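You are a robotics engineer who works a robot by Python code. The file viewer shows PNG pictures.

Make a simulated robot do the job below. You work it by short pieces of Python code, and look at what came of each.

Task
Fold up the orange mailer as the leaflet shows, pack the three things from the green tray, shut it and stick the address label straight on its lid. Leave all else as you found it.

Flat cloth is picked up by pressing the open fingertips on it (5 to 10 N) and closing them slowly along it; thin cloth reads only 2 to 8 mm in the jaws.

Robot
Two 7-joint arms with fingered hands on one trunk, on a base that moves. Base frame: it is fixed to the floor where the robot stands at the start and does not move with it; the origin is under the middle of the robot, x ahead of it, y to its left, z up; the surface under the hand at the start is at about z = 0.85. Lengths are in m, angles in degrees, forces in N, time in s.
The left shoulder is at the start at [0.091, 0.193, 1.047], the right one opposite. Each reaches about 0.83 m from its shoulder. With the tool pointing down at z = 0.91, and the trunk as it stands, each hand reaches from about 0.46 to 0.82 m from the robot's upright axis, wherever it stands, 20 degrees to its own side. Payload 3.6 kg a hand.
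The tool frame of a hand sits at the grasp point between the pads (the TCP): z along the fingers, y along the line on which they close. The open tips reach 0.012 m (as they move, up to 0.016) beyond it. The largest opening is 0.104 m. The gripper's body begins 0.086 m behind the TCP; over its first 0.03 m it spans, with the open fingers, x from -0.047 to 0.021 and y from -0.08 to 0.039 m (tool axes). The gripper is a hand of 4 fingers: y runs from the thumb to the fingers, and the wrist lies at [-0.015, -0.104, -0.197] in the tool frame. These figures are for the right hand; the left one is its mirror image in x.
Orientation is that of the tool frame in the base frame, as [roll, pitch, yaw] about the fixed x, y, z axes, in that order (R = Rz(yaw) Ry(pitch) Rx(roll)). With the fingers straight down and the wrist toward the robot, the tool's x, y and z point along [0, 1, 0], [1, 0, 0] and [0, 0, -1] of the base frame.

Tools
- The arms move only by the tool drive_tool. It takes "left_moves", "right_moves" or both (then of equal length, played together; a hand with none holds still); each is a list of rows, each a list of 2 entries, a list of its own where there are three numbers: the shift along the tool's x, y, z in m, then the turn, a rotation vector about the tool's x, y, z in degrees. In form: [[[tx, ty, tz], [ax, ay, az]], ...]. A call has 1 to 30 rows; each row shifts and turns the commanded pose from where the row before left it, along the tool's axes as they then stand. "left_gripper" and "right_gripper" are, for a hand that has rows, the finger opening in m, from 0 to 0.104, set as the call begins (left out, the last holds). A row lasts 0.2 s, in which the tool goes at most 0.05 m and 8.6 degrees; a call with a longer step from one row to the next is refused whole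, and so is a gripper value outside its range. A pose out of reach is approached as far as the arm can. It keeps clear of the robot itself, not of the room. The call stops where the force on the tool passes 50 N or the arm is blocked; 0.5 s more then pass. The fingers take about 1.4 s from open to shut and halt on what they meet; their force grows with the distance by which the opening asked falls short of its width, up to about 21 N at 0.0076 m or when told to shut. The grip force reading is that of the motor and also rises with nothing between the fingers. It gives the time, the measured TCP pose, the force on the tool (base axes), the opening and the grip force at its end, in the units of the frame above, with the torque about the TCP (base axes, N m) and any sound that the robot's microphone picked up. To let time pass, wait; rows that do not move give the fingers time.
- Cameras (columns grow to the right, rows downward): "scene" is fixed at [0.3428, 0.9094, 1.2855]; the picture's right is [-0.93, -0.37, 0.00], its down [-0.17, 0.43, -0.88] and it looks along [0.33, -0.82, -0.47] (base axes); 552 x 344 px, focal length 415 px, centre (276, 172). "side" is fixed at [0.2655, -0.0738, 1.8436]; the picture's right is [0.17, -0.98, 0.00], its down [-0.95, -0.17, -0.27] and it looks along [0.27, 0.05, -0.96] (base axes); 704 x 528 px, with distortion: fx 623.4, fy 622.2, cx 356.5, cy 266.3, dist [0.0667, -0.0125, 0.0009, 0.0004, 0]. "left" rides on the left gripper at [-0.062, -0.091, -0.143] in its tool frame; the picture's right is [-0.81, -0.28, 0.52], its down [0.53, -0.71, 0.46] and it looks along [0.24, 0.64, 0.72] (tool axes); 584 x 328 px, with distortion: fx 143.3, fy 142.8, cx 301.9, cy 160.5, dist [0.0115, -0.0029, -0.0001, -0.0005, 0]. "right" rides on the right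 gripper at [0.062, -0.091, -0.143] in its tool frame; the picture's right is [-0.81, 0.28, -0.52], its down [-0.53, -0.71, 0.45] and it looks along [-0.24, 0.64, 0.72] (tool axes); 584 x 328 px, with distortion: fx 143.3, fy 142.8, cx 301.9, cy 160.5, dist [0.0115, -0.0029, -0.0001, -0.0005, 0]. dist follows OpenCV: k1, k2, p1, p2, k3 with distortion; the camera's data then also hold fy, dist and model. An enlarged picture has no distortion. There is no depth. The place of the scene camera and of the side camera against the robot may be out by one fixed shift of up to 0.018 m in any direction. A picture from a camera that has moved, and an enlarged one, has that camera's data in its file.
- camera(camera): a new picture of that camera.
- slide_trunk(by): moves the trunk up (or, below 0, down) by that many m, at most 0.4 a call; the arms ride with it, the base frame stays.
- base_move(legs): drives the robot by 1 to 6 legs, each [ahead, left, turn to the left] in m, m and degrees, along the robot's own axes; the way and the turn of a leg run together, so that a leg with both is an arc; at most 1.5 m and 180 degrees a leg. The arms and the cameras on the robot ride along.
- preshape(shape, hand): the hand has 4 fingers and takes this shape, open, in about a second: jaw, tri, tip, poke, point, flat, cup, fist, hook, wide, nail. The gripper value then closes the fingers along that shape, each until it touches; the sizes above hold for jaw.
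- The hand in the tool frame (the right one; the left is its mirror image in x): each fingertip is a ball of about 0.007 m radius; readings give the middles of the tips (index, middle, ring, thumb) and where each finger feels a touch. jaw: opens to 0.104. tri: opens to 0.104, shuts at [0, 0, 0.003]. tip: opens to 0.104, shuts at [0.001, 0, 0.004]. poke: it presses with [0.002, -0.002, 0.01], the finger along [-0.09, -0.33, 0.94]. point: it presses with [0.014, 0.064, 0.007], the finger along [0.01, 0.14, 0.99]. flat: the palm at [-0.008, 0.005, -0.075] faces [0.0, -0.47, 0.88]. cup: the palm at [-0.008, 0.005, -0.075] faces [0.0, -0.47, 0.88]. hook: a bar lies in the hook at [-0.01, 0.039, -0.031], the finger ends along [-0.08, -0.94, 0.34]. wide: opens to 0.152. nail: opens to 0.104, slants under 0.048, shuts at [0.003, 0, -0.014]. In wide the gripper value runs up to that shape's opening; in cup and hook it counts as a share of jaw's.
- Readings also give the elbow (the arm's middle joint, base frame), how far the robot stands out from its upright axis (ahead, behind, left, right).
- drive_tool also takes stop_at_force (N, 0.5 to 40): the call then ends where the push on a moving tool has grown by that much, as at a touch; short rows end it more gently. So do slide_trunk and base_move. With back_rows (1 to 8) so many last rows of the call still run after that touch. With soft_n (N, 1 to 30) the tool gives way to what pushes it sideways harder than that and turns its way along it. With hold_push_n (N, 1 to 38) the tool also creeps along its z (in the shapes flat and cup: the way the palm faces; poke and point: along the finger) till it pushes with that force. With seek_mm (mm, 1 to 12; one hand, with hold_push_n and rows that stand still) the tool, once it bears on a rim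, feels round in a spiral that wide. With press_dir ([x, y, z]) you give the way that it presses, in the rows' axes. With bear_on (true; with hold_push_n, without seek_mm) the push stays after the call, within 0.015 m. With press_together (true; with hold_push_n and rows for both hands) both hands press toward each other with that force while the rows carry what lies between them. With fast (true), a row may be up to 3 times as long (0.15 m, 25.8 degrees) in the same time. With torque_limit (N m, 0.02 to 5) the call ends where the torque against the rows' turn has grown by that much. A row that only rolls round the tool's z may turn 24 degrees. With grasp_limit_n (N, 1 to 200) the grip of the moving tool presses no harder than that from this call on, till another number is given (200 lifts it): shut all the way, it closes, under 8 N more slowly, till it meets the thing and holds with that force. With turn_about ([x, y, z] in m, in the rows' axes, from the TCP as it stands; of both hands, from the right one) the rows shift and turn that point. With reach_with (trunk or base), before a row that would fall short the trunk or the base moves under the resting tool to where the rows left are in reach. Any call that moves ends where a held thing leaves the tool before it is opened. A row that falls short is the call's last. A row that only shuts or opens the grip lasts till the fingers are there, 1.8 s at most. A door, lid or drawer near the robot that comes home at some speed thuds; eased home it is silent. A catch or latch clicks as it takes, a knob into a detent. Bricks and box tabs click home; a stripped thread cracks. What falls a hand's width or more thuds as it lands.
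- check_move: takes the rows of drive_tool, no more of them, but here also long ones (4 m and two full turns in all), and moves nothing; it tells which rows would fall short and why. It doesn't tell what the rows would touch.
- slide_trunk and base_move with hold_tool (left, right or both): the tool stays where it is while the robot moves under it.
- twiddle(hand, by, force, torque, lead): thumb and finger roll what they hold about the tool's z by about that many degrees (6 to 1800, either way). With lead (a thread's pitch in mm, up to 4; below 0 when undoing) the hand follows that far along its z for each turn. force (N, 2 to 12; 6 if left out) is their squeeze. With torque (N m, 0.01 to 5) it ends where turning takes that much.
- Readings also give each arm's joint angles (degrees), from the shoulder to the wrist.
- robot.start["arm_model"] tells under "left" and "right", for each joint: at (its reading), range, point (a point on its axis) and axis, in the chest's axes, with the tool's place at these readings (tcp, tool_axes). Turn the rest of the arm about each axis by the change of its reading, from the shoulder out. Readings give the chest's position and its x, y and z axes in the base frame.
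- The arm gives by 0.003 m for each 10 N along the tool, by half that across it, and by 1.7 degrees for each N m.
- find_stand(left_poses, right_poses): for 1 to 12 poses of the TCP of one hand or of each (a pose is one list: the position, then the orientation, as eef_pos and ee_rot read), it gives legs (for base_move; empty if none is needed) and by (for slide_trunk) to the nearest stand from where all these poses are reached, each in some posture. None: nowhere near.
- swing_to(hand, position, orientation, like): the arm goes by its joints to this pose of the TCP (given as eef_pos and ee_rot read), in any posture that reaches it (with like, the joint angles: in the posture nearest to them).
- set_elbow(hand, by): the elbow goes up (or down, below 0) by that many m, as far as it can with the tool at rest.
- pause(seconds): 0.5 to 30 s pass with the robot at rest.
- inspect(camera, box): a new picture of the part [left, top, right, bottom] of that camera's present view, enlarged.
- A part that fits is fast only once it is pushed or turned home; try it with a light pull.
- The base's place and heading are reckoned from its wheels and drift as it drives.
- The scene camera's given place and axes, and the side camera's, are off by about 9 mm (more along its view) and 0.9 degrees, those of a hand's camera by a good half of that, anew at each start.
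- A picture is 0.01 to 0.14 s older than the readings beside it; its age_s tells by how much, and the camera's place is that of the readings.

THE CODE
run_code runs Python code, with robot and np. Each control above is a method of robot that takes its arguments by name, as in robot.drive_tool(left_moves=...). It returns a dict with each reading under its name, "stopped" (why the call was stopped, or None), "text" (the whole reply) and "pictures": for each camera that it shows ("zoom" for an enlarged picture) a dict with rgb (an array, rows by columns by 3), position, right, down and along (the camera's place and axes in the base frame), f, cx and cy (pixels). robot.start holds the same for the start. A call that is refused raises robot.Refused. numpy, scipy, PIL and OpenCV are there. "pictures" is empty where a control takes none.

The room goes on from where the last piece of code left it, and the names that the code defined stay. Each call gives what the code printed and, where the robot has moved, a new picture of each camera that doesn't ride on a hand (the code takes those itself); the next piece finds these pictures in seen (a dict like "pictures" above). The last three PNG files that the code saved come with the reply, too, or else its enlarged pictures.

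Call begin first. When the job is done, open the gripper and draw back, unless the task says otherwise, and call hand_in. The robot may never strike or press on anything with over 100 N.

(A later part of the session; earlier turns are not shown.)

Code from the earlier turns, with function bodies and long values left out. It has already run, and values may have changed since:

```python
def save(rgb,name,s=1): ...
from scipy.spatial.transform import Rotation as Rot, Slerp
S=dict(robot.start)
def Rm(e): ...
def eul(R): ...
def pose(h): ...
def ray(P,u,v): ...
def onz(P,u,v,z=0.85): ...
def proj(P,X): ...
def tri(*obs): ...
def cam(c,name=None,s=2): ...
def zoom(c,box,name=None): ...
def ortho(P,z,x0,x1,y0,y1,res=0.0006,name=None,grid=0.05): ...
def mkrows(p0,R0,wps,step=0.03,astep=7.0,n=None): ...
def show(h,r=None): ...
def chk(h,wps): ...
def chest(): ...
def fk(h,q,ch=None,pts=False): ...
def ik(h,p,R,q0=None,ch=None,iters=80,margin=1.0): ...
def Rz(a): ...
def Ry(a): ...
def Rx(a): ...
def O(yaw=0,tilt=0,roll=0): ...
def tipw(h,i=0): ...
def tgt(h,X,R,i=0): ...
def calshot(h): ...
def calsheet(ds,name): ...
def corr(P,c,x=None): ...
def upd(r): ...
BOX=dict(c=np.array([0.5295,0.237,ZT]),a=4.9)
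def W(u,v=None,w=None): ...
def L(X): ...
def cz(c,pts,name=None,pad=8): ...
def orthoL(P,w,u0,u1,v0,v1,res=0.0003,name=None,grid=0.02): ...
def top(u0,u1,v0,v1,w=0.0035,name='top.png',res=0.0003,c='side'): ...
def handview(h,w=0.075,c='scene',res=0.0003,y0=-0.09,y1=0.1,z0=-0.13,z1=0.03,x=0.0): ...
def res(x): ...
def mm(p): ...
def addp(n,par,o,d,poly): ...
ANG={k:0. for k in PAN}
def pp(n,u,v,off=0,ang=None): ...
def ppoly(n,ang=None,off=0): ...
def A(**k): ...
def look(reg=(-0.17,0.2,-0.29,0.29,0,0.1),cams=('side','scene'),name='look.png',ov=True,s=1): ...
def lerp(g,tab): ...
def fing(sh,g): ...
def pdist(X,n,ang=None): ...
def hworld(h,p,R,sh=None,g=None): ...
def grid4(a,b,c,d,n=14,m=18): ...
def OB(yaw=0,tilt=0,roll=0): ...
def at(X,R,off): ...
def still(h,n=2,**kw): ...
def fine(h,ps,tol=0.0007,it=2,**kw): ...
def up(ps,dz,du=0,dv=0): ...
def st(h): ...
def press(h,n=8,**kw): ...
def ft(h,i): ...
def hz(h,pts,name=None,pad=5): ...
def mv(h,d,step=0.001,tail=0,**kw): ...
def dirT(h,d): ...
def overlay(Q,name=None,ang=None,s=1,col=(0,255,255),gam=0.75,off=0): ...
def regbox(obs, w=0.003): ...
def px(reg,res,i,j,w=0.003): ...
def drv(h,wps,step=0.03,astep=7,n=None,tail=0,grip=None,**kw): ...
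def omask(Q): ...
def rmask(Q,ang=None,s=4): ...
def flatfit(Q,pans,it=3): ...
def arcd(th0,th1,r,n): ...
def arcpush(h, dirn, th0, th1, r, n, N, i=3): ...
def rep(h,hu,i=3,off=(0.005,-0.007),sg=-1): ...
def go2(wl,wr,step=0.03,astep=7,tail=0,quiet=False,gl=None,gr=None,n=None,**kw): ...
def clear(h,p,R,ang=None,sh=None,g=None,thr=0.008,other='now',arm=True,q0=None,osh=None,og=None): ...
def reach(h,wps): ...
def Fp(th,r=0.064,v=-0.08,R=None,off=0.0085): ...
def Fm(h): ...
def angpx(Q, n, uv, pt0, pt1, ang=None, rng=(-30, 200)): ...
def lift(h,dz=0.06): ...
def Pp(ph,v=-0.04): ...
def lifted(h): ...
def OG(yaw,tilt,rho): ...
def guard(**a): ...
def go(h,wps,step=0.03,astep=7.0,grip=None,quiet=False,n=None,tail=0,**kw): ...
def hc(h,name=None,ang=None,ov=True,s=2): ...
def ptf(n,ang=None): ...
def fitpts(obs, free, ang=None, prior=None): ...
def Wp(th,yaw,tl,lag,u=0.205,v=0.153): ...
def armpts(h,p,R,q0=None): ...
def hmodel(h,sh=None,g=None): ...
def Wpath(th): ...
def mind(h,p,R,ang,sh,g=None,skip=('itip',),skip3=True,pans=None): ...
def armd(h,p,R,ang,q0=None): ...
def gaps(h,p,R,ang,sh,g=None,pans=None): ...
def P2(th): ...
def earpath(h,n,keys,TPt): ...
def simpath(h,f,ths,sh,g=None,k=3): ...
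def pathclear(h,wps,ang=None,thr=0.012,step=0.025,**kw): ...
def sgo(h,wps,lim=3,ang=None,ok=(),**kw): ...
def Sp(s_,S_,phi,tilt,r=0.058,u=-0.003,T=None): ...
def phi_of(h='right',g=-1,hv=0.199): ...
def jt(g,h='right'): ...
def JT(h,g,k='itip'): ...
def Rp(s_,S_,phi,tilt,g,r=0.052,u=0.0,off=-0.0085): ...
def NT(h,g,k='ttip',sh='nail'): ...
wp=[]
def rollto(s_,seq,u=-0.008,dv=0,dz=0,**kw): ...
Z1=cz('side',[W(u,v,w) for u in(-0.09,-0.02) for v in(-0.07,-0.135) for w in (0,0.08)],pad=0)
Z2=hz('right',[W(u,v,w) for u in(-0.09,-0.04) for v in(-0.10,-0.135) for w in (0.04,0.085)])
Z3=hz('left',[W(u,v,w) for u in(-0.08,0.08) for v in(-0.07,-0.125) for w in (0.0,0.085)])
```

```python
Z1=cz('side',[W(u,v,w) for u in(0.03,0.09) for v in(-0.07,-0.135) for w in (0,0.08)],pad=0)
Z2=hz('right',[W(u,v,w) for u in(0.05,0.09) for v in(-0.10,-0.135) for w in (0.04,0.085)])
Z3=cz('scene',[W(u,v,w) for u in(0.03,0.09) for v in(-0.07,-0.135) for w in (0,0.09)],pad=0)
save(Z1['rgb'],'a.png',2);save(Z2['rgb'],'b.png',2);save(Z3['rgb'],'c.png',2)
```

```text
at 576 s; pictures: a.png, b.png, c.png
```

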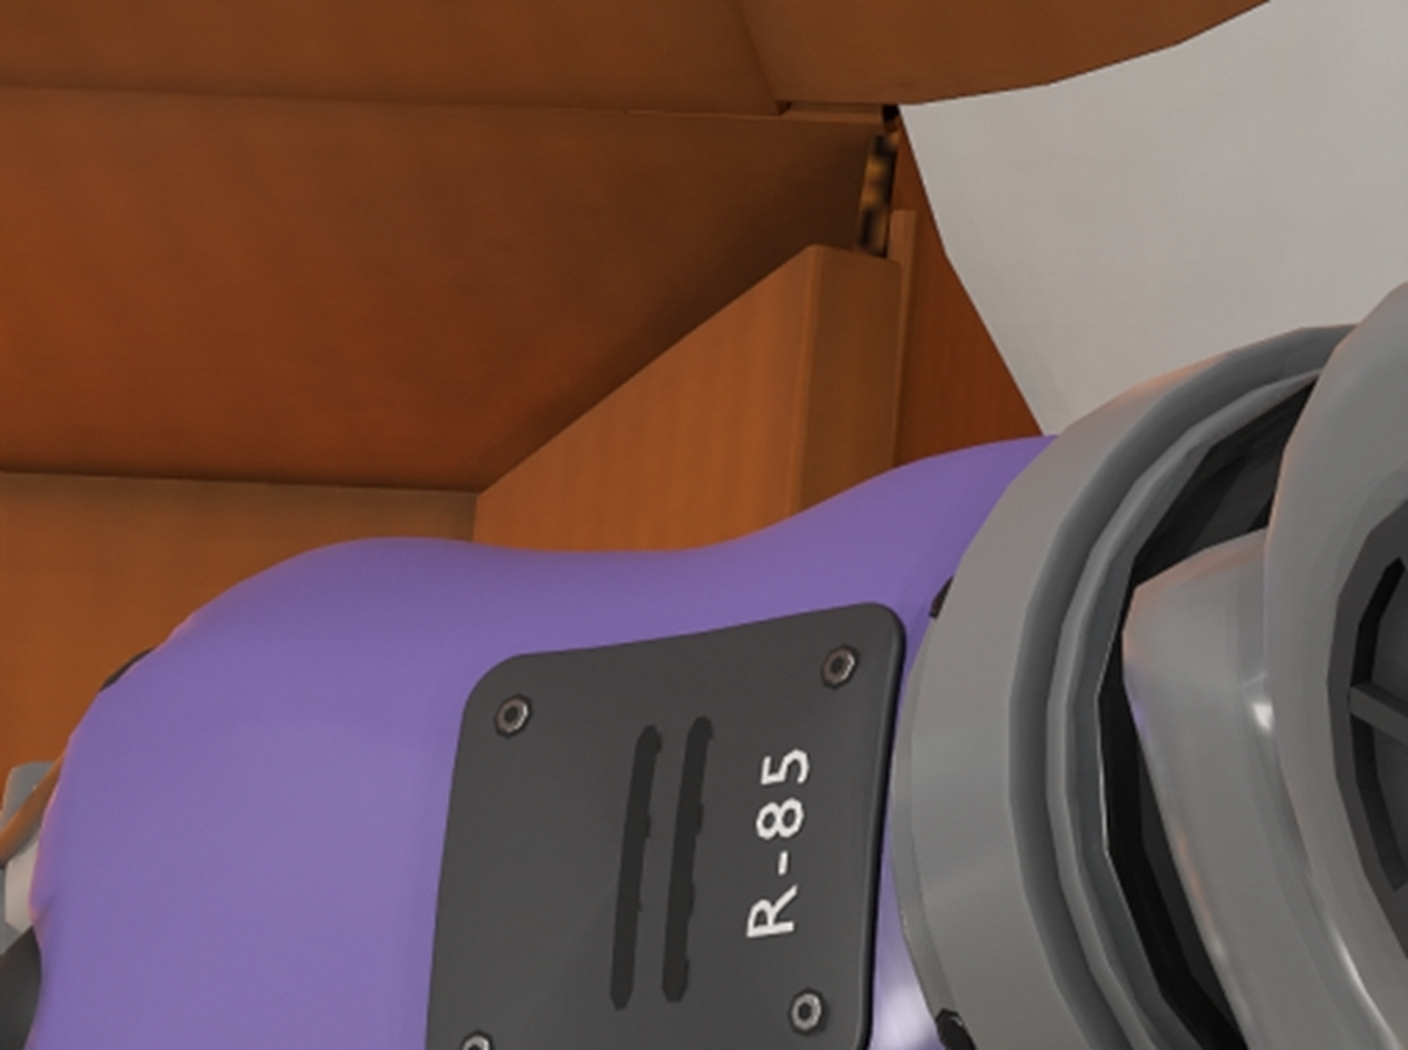

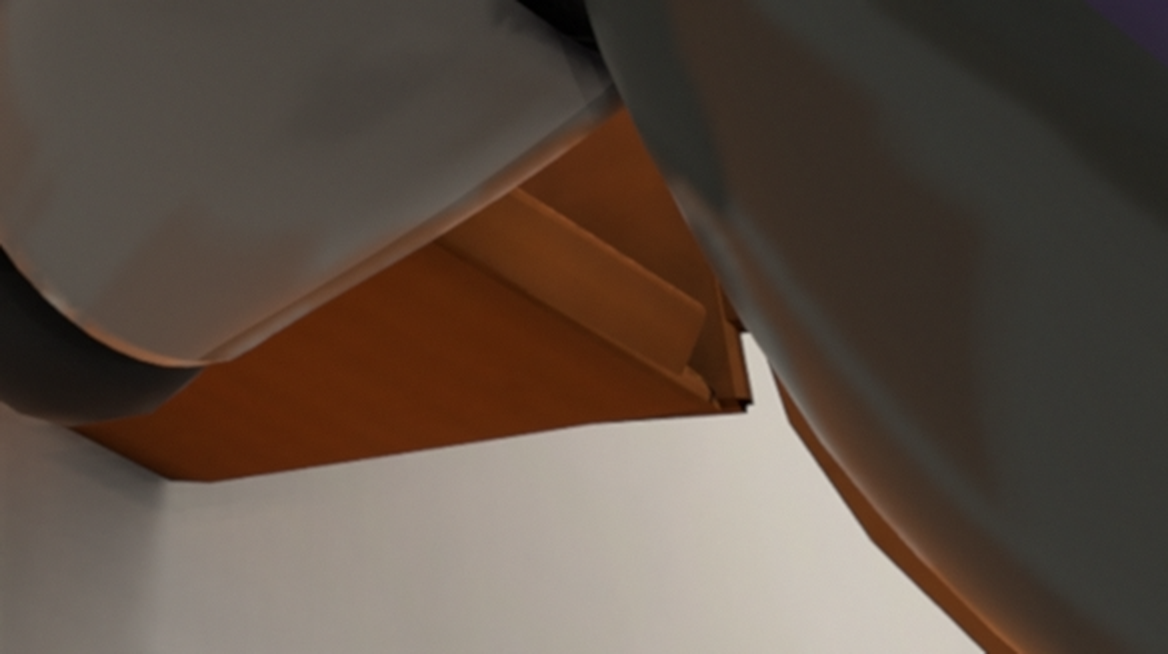

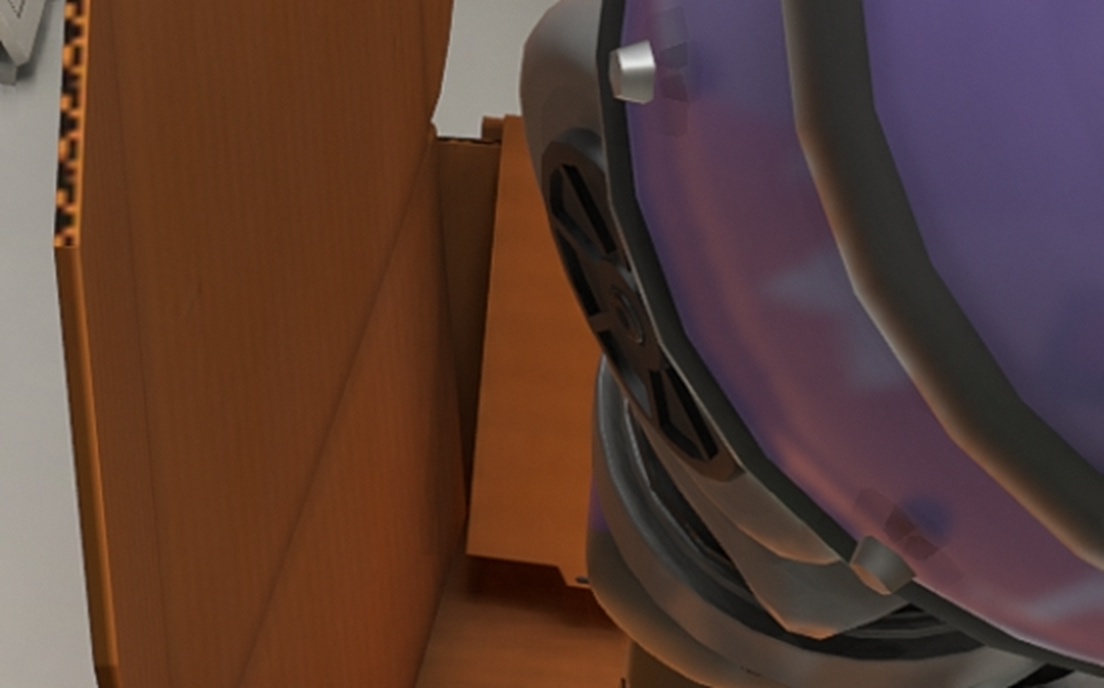

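```python
p,R=pose('right')
r=still('right',3,right_gripper=0.022,grasp_limit_n=200);st('right');print(S['right_grip_force'])
Z3=hz('left',[W(u,v,w) for u in(-0.08,0.08) for v in(-0.07,-0.125) for w in (0.0,0.085)],'c.png')
Z2=hz('right',[W(u,v,w) for u in(-0.09,-0.04) for v in(-0.10,-0.135) for w in (0.04,0.085)],'b.png')
```

```text
right t577 tcp [  -9.5 -105.4   38.3] idx [-15.6, -85.7, 36.1] mid [1.9, -84.2, 36.7] th [-10.1, -127.9, 34.6] F [ 1.5 -5.3 12.4] w 0.03 touch [[0.0053, 0.0163, 0.0052], [-0.0122, 0.0171, 0.0068], [-0.0266, 0.0145, 0.0026], [0.0002, -0.0164, 0.001]] elb [0.3304, -0.1845, 1.2154]  
21.2
at 577 s; pictures: scene, side, c.png, b.png
```

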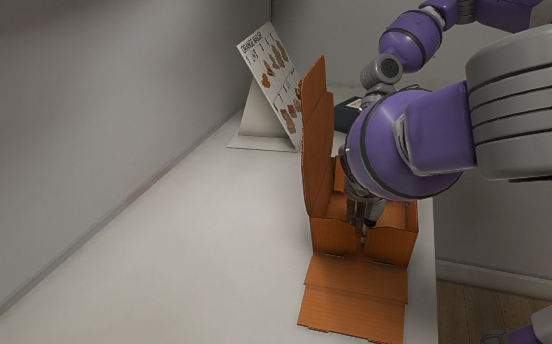

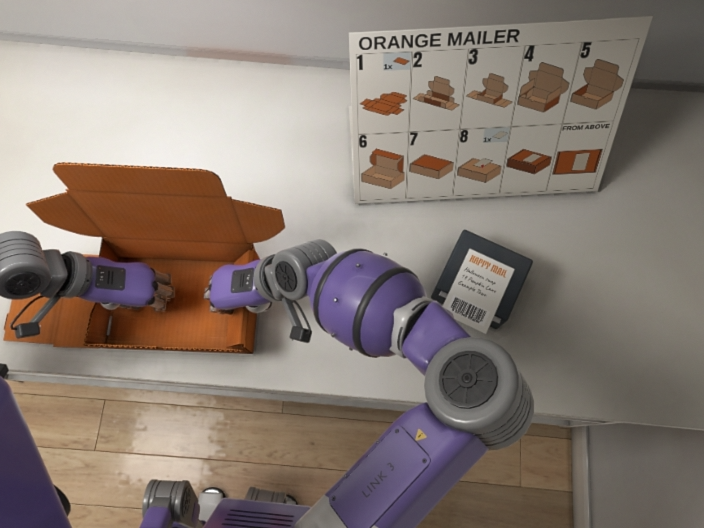

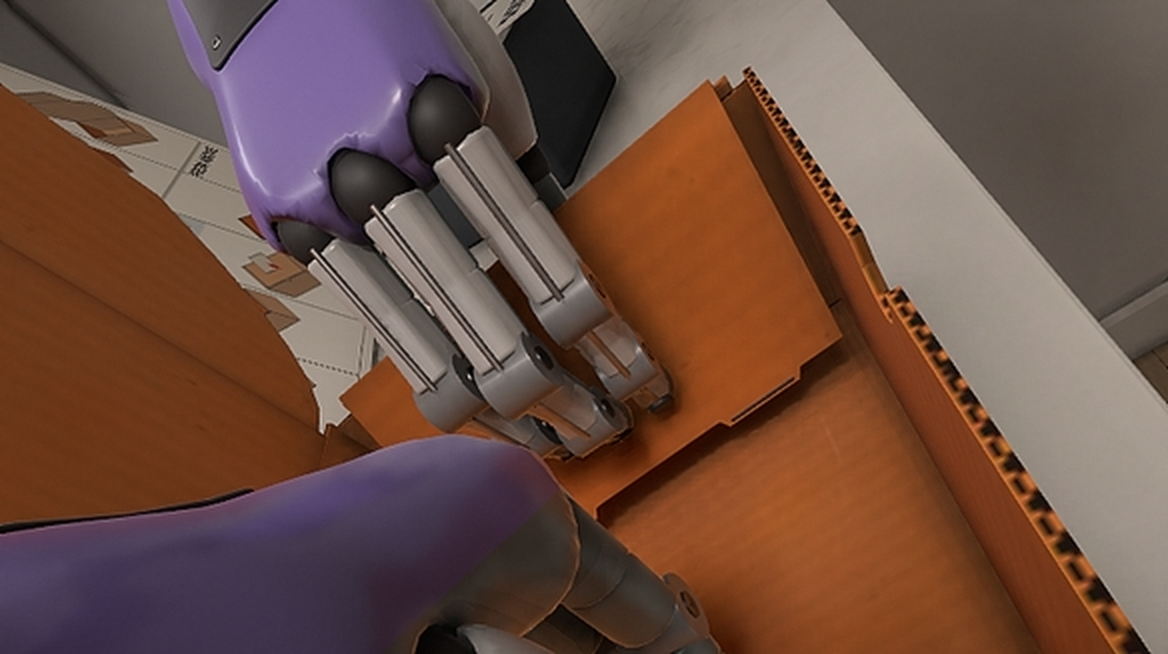

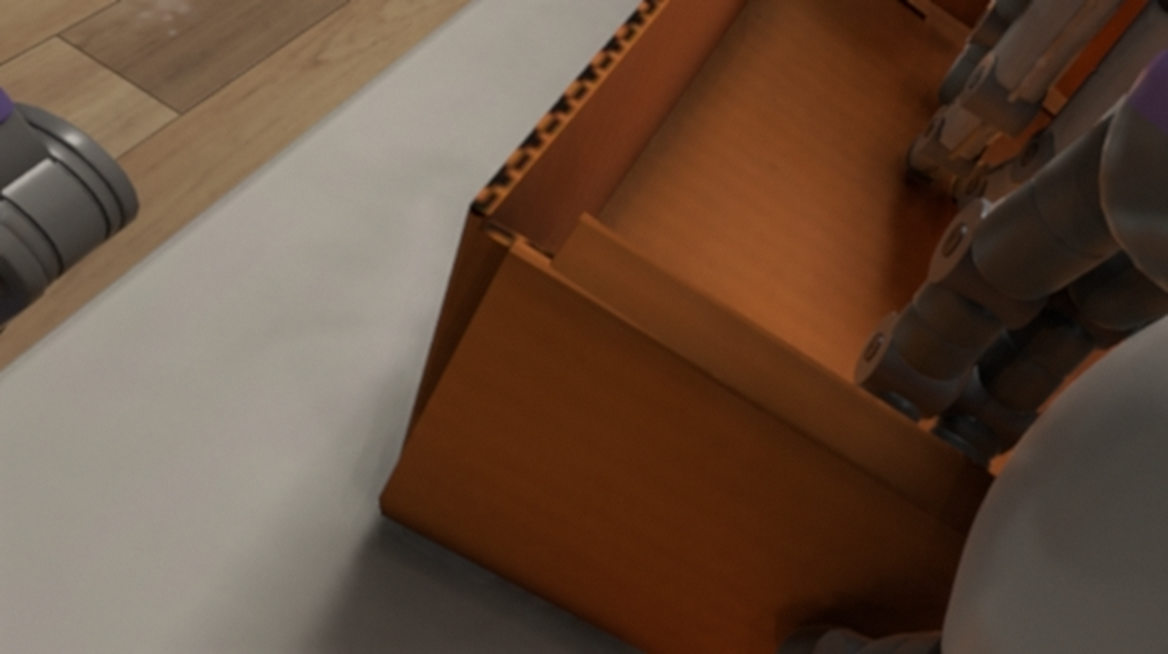

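```python
X0=np.array([-0.0736,-0.1206,0.0765])
def J(Q,X,s=2):
    p0=proj(Q,W(X))[0];return np.array([(proj(Q,W(X+np.eye(3)[i]*0.001))[0]-p0)*s for i in range(3)]),p0*s
Jb,pb=J(Z2,X0);print(Jb,pb)
for t in (45,55,65,75,85): print(t,Jb.T@np.array([0,6.6*np.sin(np.radians(t)),6.6*np.cos(np.radians(t))]))
Z1=cz('side',[W(u,v,w) for u in(-0.09,-0.02) for v in(-0.07,-0.135) for w in (0,0.08)],pad=0)
Ja,pa=J(Z1,X0);print(Ja,pa)
for t in (45,55,65,75,85): print(t,Ja.T@np.array([0,6.6*np.sin(np.radians(t)),6.6*np.cos(np.radians(t))]))
im=Z2['rgb'][80:170,220:340];save(im,'b.png',10)
save(Z1['rgb'][320:450,360:470],'a.png',8)
a=fitpts([(Z3,'IR',(-70.5,-274.9),(842/2,337/2)),(Z1,'IR',(-70.5,-274.9),(466/2,765/2))],['IR'],A(TR=70))
```

```text
[[ 7.9902  4.8984]
 [ 4.0587 -5.8685]
 [ 2.9333 -4.7905]] [557.2036 272.5724]
45 [ 32.631  -49.7444]
55 [ 33.0473 -49.8623]
65 [ 32.4594 -48.4651]
75 [ 30.8853 -45.5954]
85 [ 28.3728 -41.3403]
[[  1.1872 -12.6411]
 [-12.6734  -0.5549]
 [ -2.1903  -2.0002]] [860.4218 710.6682]
45 [-69.3676 -11.9246]
55 [-76.8092 -10.5722]
65 [-81.9171  -8.8985]
75 [-84.5359  -6.9545]
85 [-84.5862  -4.7992]
{'IR': 78.7555} [-2.1 -1.1  0.  -0.3]
at 577 s; pictures: b.png, a.png
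```

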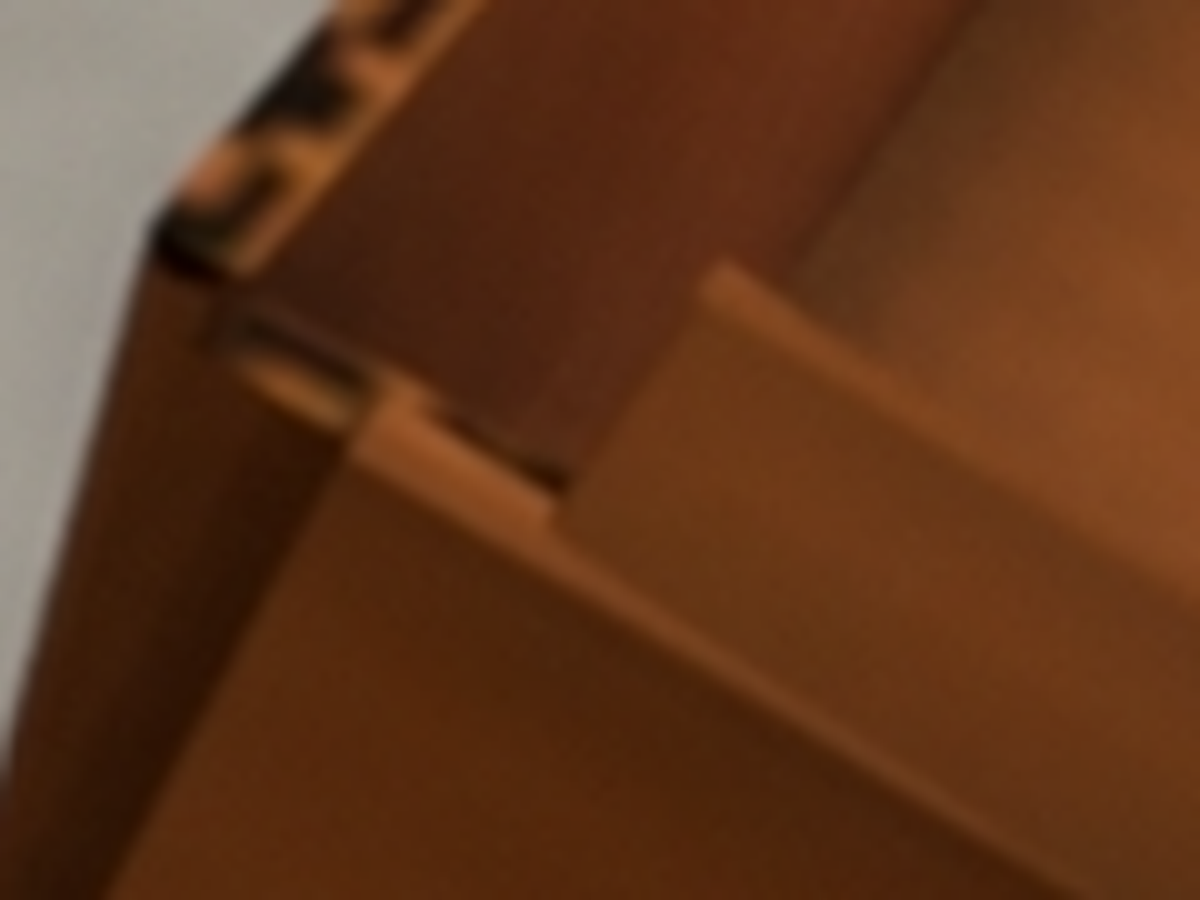

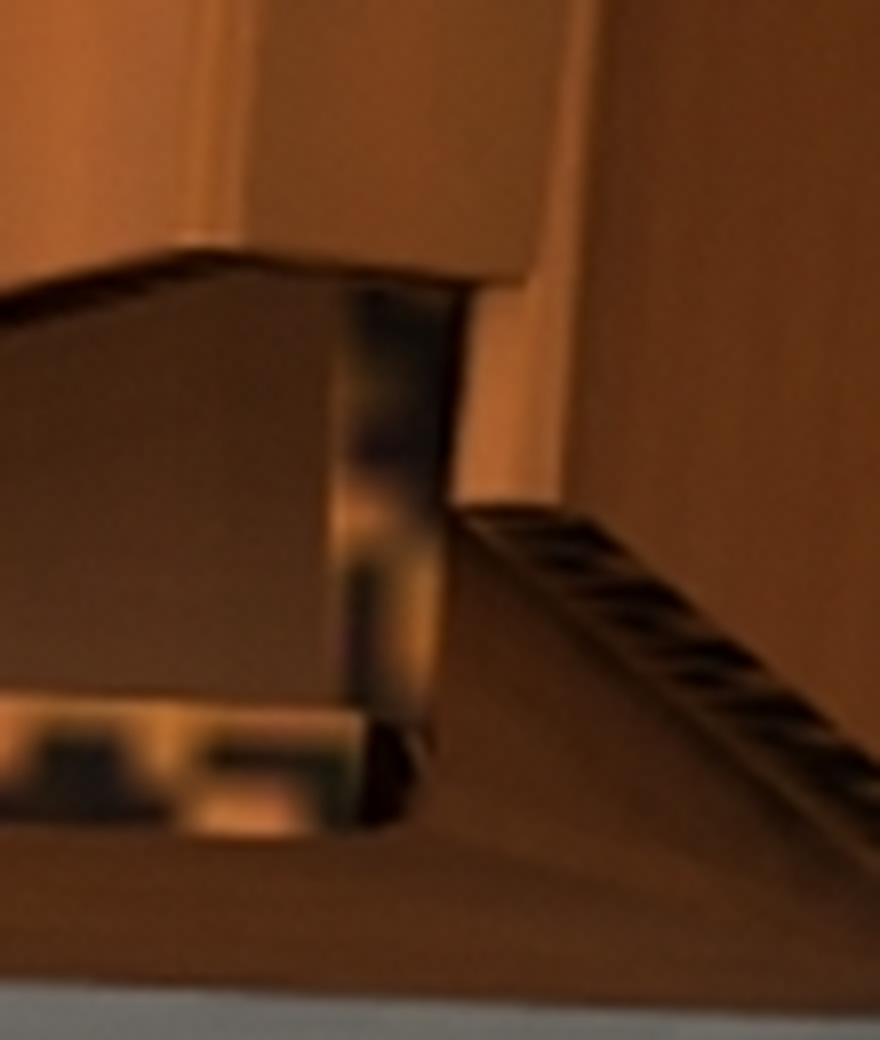

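```python
ANG.update(SR=90,TR=68,IR=81,B=84,eBR=90,eFR=92.5)
for rho in (0,10,20,-10):
  for u in (0.02,0.028):
    R_=OG(-90,0,rho);ph=(W(u,0.1175,0.056),R_)
    print(rho,u,np.round(R_[:,2]@Rz(BOX['a']),2),clear('left',*ph,sh='jaw',g=0.03,thr=0.008),'|',clear('left',*up(ph,-0.003,du=-0.006),ang=A(B=91),sh='jaw',g=0.004,thr=0.008),np.round(ik('left',*ph)[0]))
for rho in (0,10):
    R_=OG(-90,0,rho);ph=(W(-0.045,0.1175,0.056),R_)
    print(rho,clear('left',*ph,sh='jaw',g=0.03,thr=0.008),np.round(ik('left',*ph)[0]))
print(S['left_joint angles'])
```

```text
0 0.02 [ 0.  0. -1.]  | eBL:itip -1, wL:wrist -1 [-48. 124.  58. 108. 124. -43. -57.]
0 0.028 [ 0.  0. -1.]  | lid:palm 4, eBL:itip -1, wL:wrist -9 [-49. 125.  59. 106. 125. -44. -58.]
10 0.02 [ 0.17 -0.   -0.98]  | eBL:itip -1 [-43. 121.  52. 116. 113. -32. -52.]
10 0.028 [ 0.17 -0.   -0.98]  | eBL:itip -0 [-44. 122.  53. 114. 114. -33. -53.]
20 0.02 [ 0.34  0.   -0.94]  | eBL:itip -1 [-35. 121.  41. 124.  94. -20. -39.]
20 0.028 [ 0.34  0.   -0.94]  | eBL:itip -0 [-36. 121.  43. 122.  97. -21. -42.]
-10 0.02 [-0.17  0.   -0.98] lid:palm 7, wL:wrist -8 | lid:palm -4, eBL:itip -1, wL:wrist -24 [-52. 128.  62.  99. 133. -53. -59.]
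-10 0.028 [-0.17  0.   -0.98] lid:palm -0, wL:wrist -16 | lid:palm -11, eBL:itip -1, wL:wrist -30 [-52. 129.  62.  97. 134. -54. -60.]
0  [-41. 118.  50. 123. 116. -37. -47.]
10  [-32. 117.  40. 131. 100. -27. -38.]
[-47.3, 134.7, 48.9, 114.5, 110.6, -23.7, -34.6]
at 577 s; pictures: none, as the robot has not moved
```

```python
r=mv('right',[0,-0.0015,0.001],step=0.001)
lift('left',0.085)
R_=OG(-90,0,10);ph=(W(0.022,0.1165,0.056),R_)
sgo('left',[up(ph,0.045)],grip=0.035)
fine('left',up(ph,0.04))
go('left',[ph],step=0.01);fine('left',ph)
still('left',3,left_gripper=0.0,grasp_limit_n=15);st('left');st('right')
look(reg=(-0.12,0.15,-0.2,0.2,0,0.1))
```

```text
right t578 tcp [  -9.5 -105.5   38.4] idx [-15.6, -85.8, 36.2] mid [1.9, -84.3, 36.8] th [-9.0, -126.5, 35.8] F [ 1.2 -5.6 11.6] w 0.0296 touch [[0.0056, 0.0156, 0.0048], [-0.0122, 0.0169, 0.0064], [-0.0269, 0.0148, 0.0021], [0.0001, -0.0171, 0.0017]] elb [0.3304, -0.1845, 1.2154]  
left t580 tcp [-6.1 56.9 89.8] idx [-11.0, 39.6, 85.4] mid [5.9, 40.4, 86.3] th [-7.4, 74.5, 86.3] F [ 0.4 -0.2 -0.5] w 0.0181 touch None elb [0.2497, 0.6218, 1.2476]  
left t580 tcp [-7.1 55.6 99.1] idx [-11.9, 38.3, 94.7] mid [5.0, 39.1, 95.6] th [-8.3, 73.2, 95.6] F [ 0.6 -1.1  0.2] w 0.0181 touch None elb [0.2489, 0.6192, 1.2511]  
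path left {}
left t581 tcp [ 20.8 116.7 101.8] idx [15.9, 91.6, 96.3] mid [33.1, 91.5, 100.3] th [22.2, 142.4, 98.3] F [-0.2  0.4 -0.2] w 0.0328 touch None elb [0.2022, 0.6575, 1.2312]  
left t584 tcp [ 22.7 117.6  56. ] idx [17.9, 92.6, 50.5] mid [35.1, 92.5, 54.4] th [24.1, 143.4, 52.5] F [-0.3  0.5  0.4] w 0.0328 touch None elb [0.2161, 0.6516, 1.217]  
left t587 tcp [ 22.3 116.7  54.8] idx [17.2, 110.0, 49.1] mid [34.4, 110.8, 54.4] th [22.4, 123.4, 51.3] F [-0.3 -0.4  0.5] w 0.0 touch [[-0.006, 0.0007, 0.0055], [0.0107, 0.0007, 0.0028], [0.0285, 0.001, 0.0008], [0.0003, -0.0012, 0.0038]] elb [0.2163, 0.6535, 1.2192]  
right t587 tcp [  -8.6 -105.5   40.2] idx [-14.3, -86.2, 38.3] mid [2.7, -85.4, 37.6] th [-9.7, -125.6, 37.1] F [ 0.4 -2.   9.9] w 0.0296 touch [[0.0071, 0.0148, 0.0055], [-0.0106, 0.0145, 0.0049], [-0.0269, 0.0137, 0.001], [-0.0005, -0.0154, 0.002]] elb [0.3326, -0.1869, 1.2169]
at 587 s; pictures: scene, side, look.png
```

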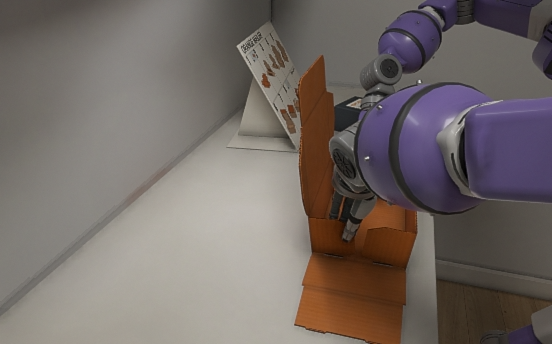

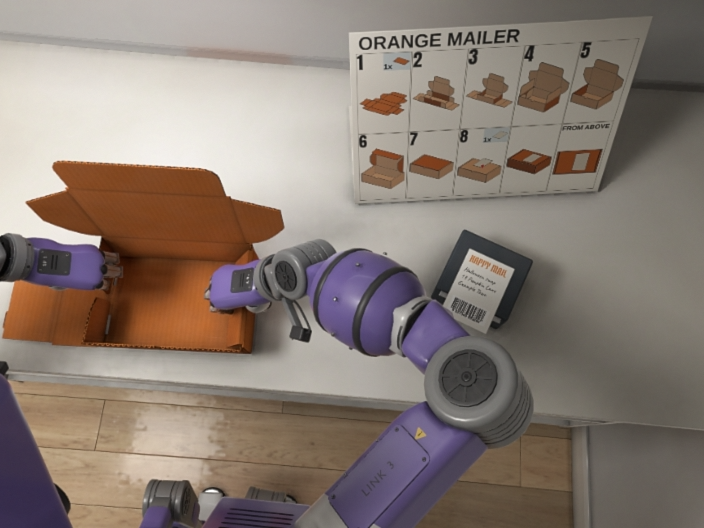

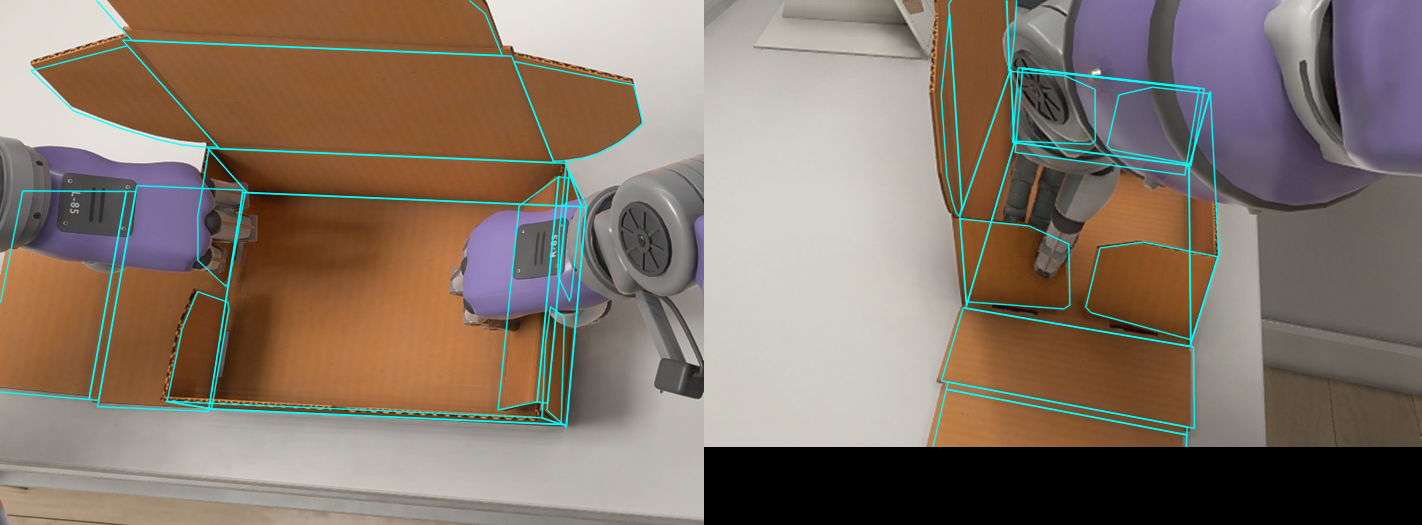

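```python
def rotabout(ps,Xb,axis_b,deg):
    Rw=Rot.from_rotvec(Rz(BOX['a'])@np.array(axis_b,float)*np.radians(deg)).as_matrix();o=W(np.array(Xb,float))
    return (o+Rw@(ps[0]-o),Rw@ps[1])
p0=pose('left')
for d in (2,4,6,8):
    go('left',[rotabout(p0,[0.078,0,0.0015],[0,-1,0],d)],n=2,tail=1);st('right')
    if np.linalg.norm(S['left_wrist_force'])>14:break
look(reg=(-0.12,0.15,-0.2,0.2,0,0.1))
```

```text
left t588 tcp [ 21.7 115.2  55.1] idx [14.7, 110.3, 48.5] mid [33.9, 109.5, 55.1] th [21.9, 121.9, 51.6] F [2.4 0.7 3.5] w 0.0 touch [[-0.0078, 0.0007, 0.0051], [0.0112, 0.0008, 0.0026], [0.0265, 0.0001, -0.0007], [0.0002, -0.0019, 0.0032]] elb [0.2147, 0.6516, 1.2208]  
right t588 tcp [  -8.6 -105.4   40.1] idx [-14.3, -86.1, 38.2] mid [2.7, -85.3, 37.5] th [-9.7, -125.5, 37.0] F [ 0.2 -3.1 10.7] w 0.0295 touch [[0.0057, 0.0141, 0.0044], [-0.0114, 0.0149, 0.0053], [-0.0273, 0.0132, 0.0005], [0.0003, -0.0154, 0.002]] elb [0.3326, -0.1869, 1.2169]  
left t589 tcp [ 20.  117.9  55.9] idx [14.0, 114.1, 49.0] mid [32.2, 112.1, 56.5] th [21.8, 125.7, 51.8] F [ 6.9  0.5 11.2] w 0.0 touch [[-0.0083, -0.0003, 0.0057], [0.0108, -0.0007, 0.0031], [0.0272, -0.0003, 0.0], [0.0015, -0.0031, 0.0037]] elb [0.2102, 0.6558, 1.218]  
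right t589 tcp [  -8.7 -105.5   40.2] idx [-14.4, -86.2, 38.4] mid [2.6, -85.4, 37.6] th [-9.8, -125.6, 37.1] F [-1.2 -1.9 10.9] w 0.0287 touch [[0.0059, 0.0153, 0.005], [-0.0114, 0.0152, 0.0055], [-0.0268, 0.0139, 0.0012], [0.0002, -0.0146, 0.0024]] elb [0.3326, -0.1869, 1.2169]  
left t590 tcp [ 16.1 114.4  51.1] idx [15.7, 109.2, 46.1] mid [28.2, 108.6, 52.0] th [20.6, 121.4, 48.8] F [ 3.2  0.5 21.5] w 0.0 touch [[-0.0021, 0.0009, 0.004], [0.0102, 0.0014, 0.0032], [0.0272, -0.0009, 0.0001], [0.0041, -0.0021, 0.0032]] elb [0.2089, 0.6556, 1.221]  
right t590 tcp [  -8.9 -105.7   40.2] idx [-14.6, -86.3, 38.4] mid [2.4, -85.6, 37.6] th [-10.1, -125.7, 37.1] F [ 0.6 -2.   9.8] w 0.029 touch [[0.0058, 0.0145, 0.0038], [-0.0106, 0.0144, 0.0053], [-0.0275, 0.0142, 0.0013], [0.0003, -0.0148, 0.0018]] elb [0.3345, -0.184, 1.2177]
at 590 s; pictures: scene, side, look.png
```

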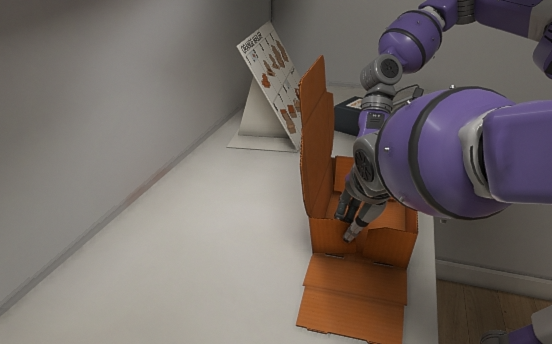

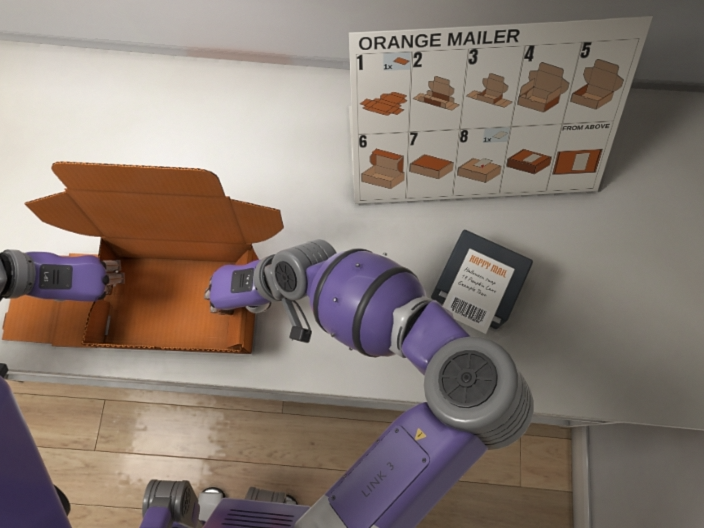

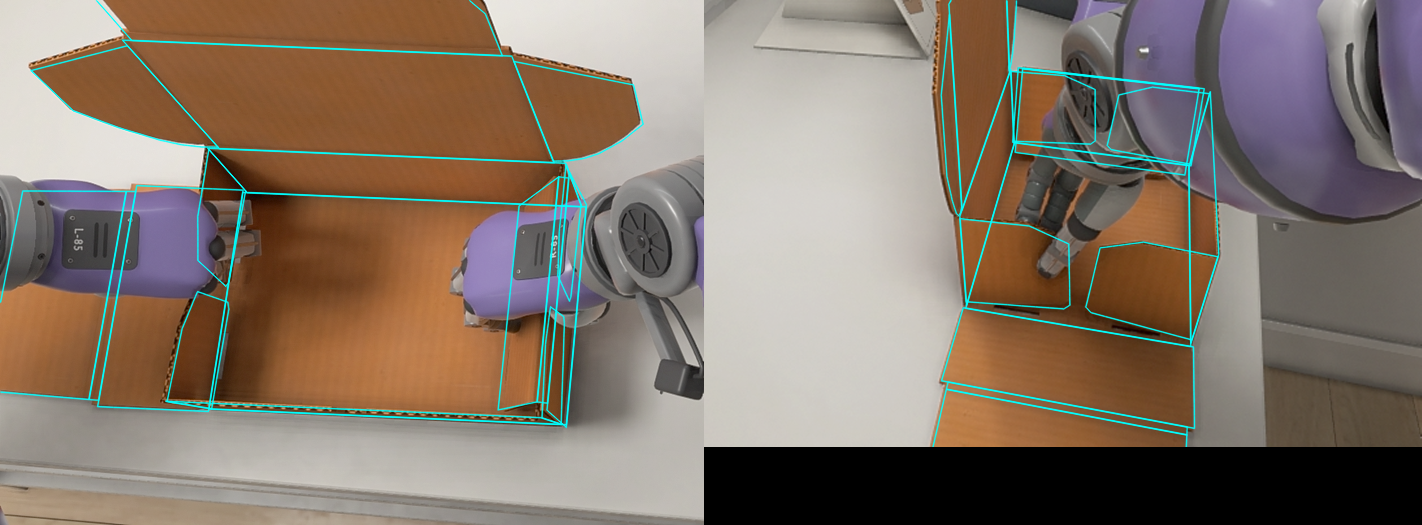

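```python
go('left',[rotabout(p0,[0.078,0,0.0015],[0,-1,0],2)],n=3,tail=1)
def rp(s_,phi,tilt,g,u=-0.008,dv=0,dz=0):
    return up(Rp(s_,90,phi,tilt,g,u=u)[0],dz,dv=dv)
try:
    go('right',[rp('R',140,8,0.043,dv=0.001)],n=2,grip=0.043,tail=1)
    go('right',[rp('R',124,13,0.051,dv=0.001)],n=2,grip=0.051,tail=1)
    go('right',[rp('R',112,17,0.057,dv=0.001)],n=2,grip=0.057,tail=1)
except Exception as e: print(e)
st('left')
look(reg=(-0.12,0.15,-0.2,0.2,0,0.1))
```

```text
left t591 tcp [ 16.4 116.1  52.5] idx [15.3, 111.4, 48.5] mid [28.2, 111.5, 52.2] th [20.8, 123.1, 49.9] F [-7.3 -1.3 19. ] w 0.0 touch [[-0.0015, 0.0001, 0.0034], [0.0108, 0.0008, 0.0033], [0.0272, 0.0006, 0.0004], [0.0034, -0.0022, 0.0029]] elb [0.2133, 0.6507, 1.2159]  
right t593 tcp [  -7.3 -101.    39.6] idx [-13.7, -71.3, 39.8] mid [3.5, -70.6, 39.1] th [-7.1, -129.5, 32.9] F [1.1 1.9 1.1] w 0.0425 touch [[0.0062, 0.0242, 0.0068], None, None, None] elb [0.3228, -0.2025, 1.1983]  
right t594 tcp [ -9.  -98.3  54.8] idx [-14.1, -64.5, 58.9] mid [2.5, -65.5, 58.3] th [-8.1, -129.7, 44.3] F [-0.7 -0.4  0. ] w 0.0505 touch None elb [0.3145, -0.2139, 1.1808]  
right t594 tcp [ -7.7 -97.5  61.4] idx [-13.6, -62.6, 68.3] mid [2.7, -62.1, 67.2] th [-6.6, -130.9, 48.2] F [ 0.4 -0.2  0.1] w 0.0569 touch None elb [0.3105, -0.2177, 1.1754]  
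left t594 tcp [ 19.8 118.4  44.6] idx [18.7, 113.7, 40.6] mid [30.2, 112.3, 43.9] th [23.6, 125.0, 41.7] F [-1.  -1.2  2.3] w 0.0 touch [[-0.0017, 0.001, 0.0044], [0.0105, 0.0003, 0.003], [0.0272, -0.0006, -0.0001], [0.0032, -0.002, 0.0034]] elb [0.216, 0.6492, 1.2137]
at 594 s; pictures: scene, side, look.png
```

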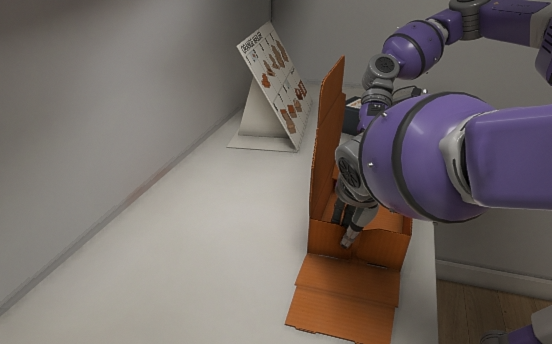

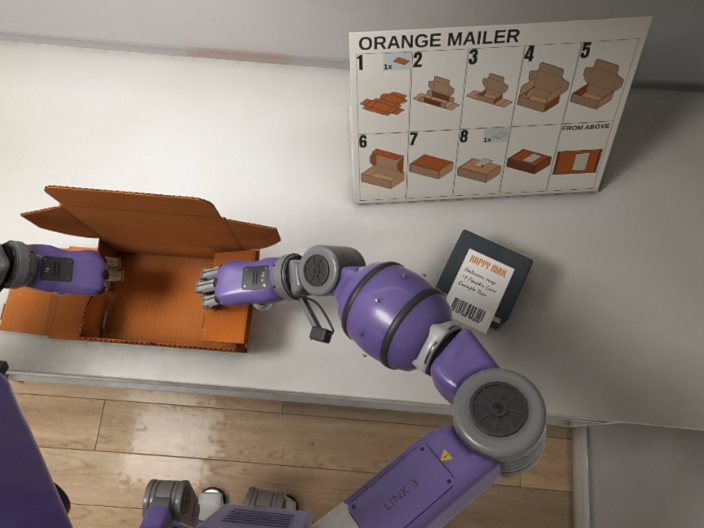

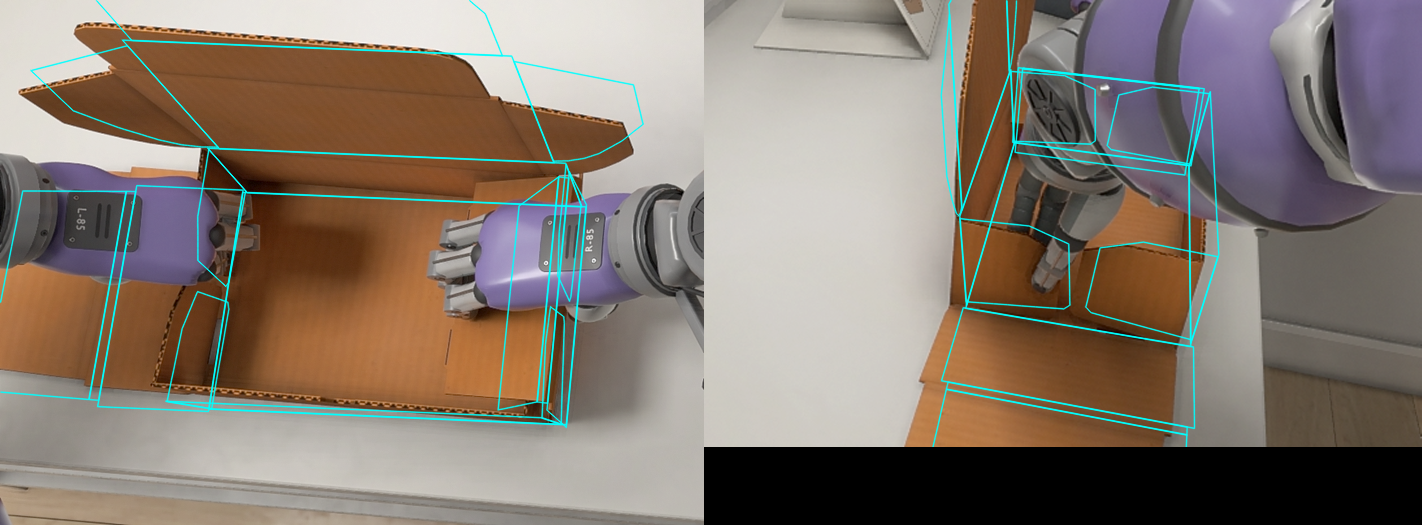

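```python
QS=cz('side',[W(u,v,w) for u in(-0.09,0.12) for v in(-0.15,0.2) for w in (0,0.08)],pad=0);save(QS['rgb'],'a.png',2)
QC=cz('scene',[W(u,v,w) for u in(-0.09,0.11) for v in(0.1,0.29) for w in (0,0.08)],pad=0);save(QC['rgb'],'b.png',2)
QR=hz('right',[W(u,v,w) for u in(-0.09,0.09) for v in(-0.10,-0.135) for w in (0.0,0.085)],'c.png')
```

```text
at 594 s; pictures: a.png, b.png, c.png
```

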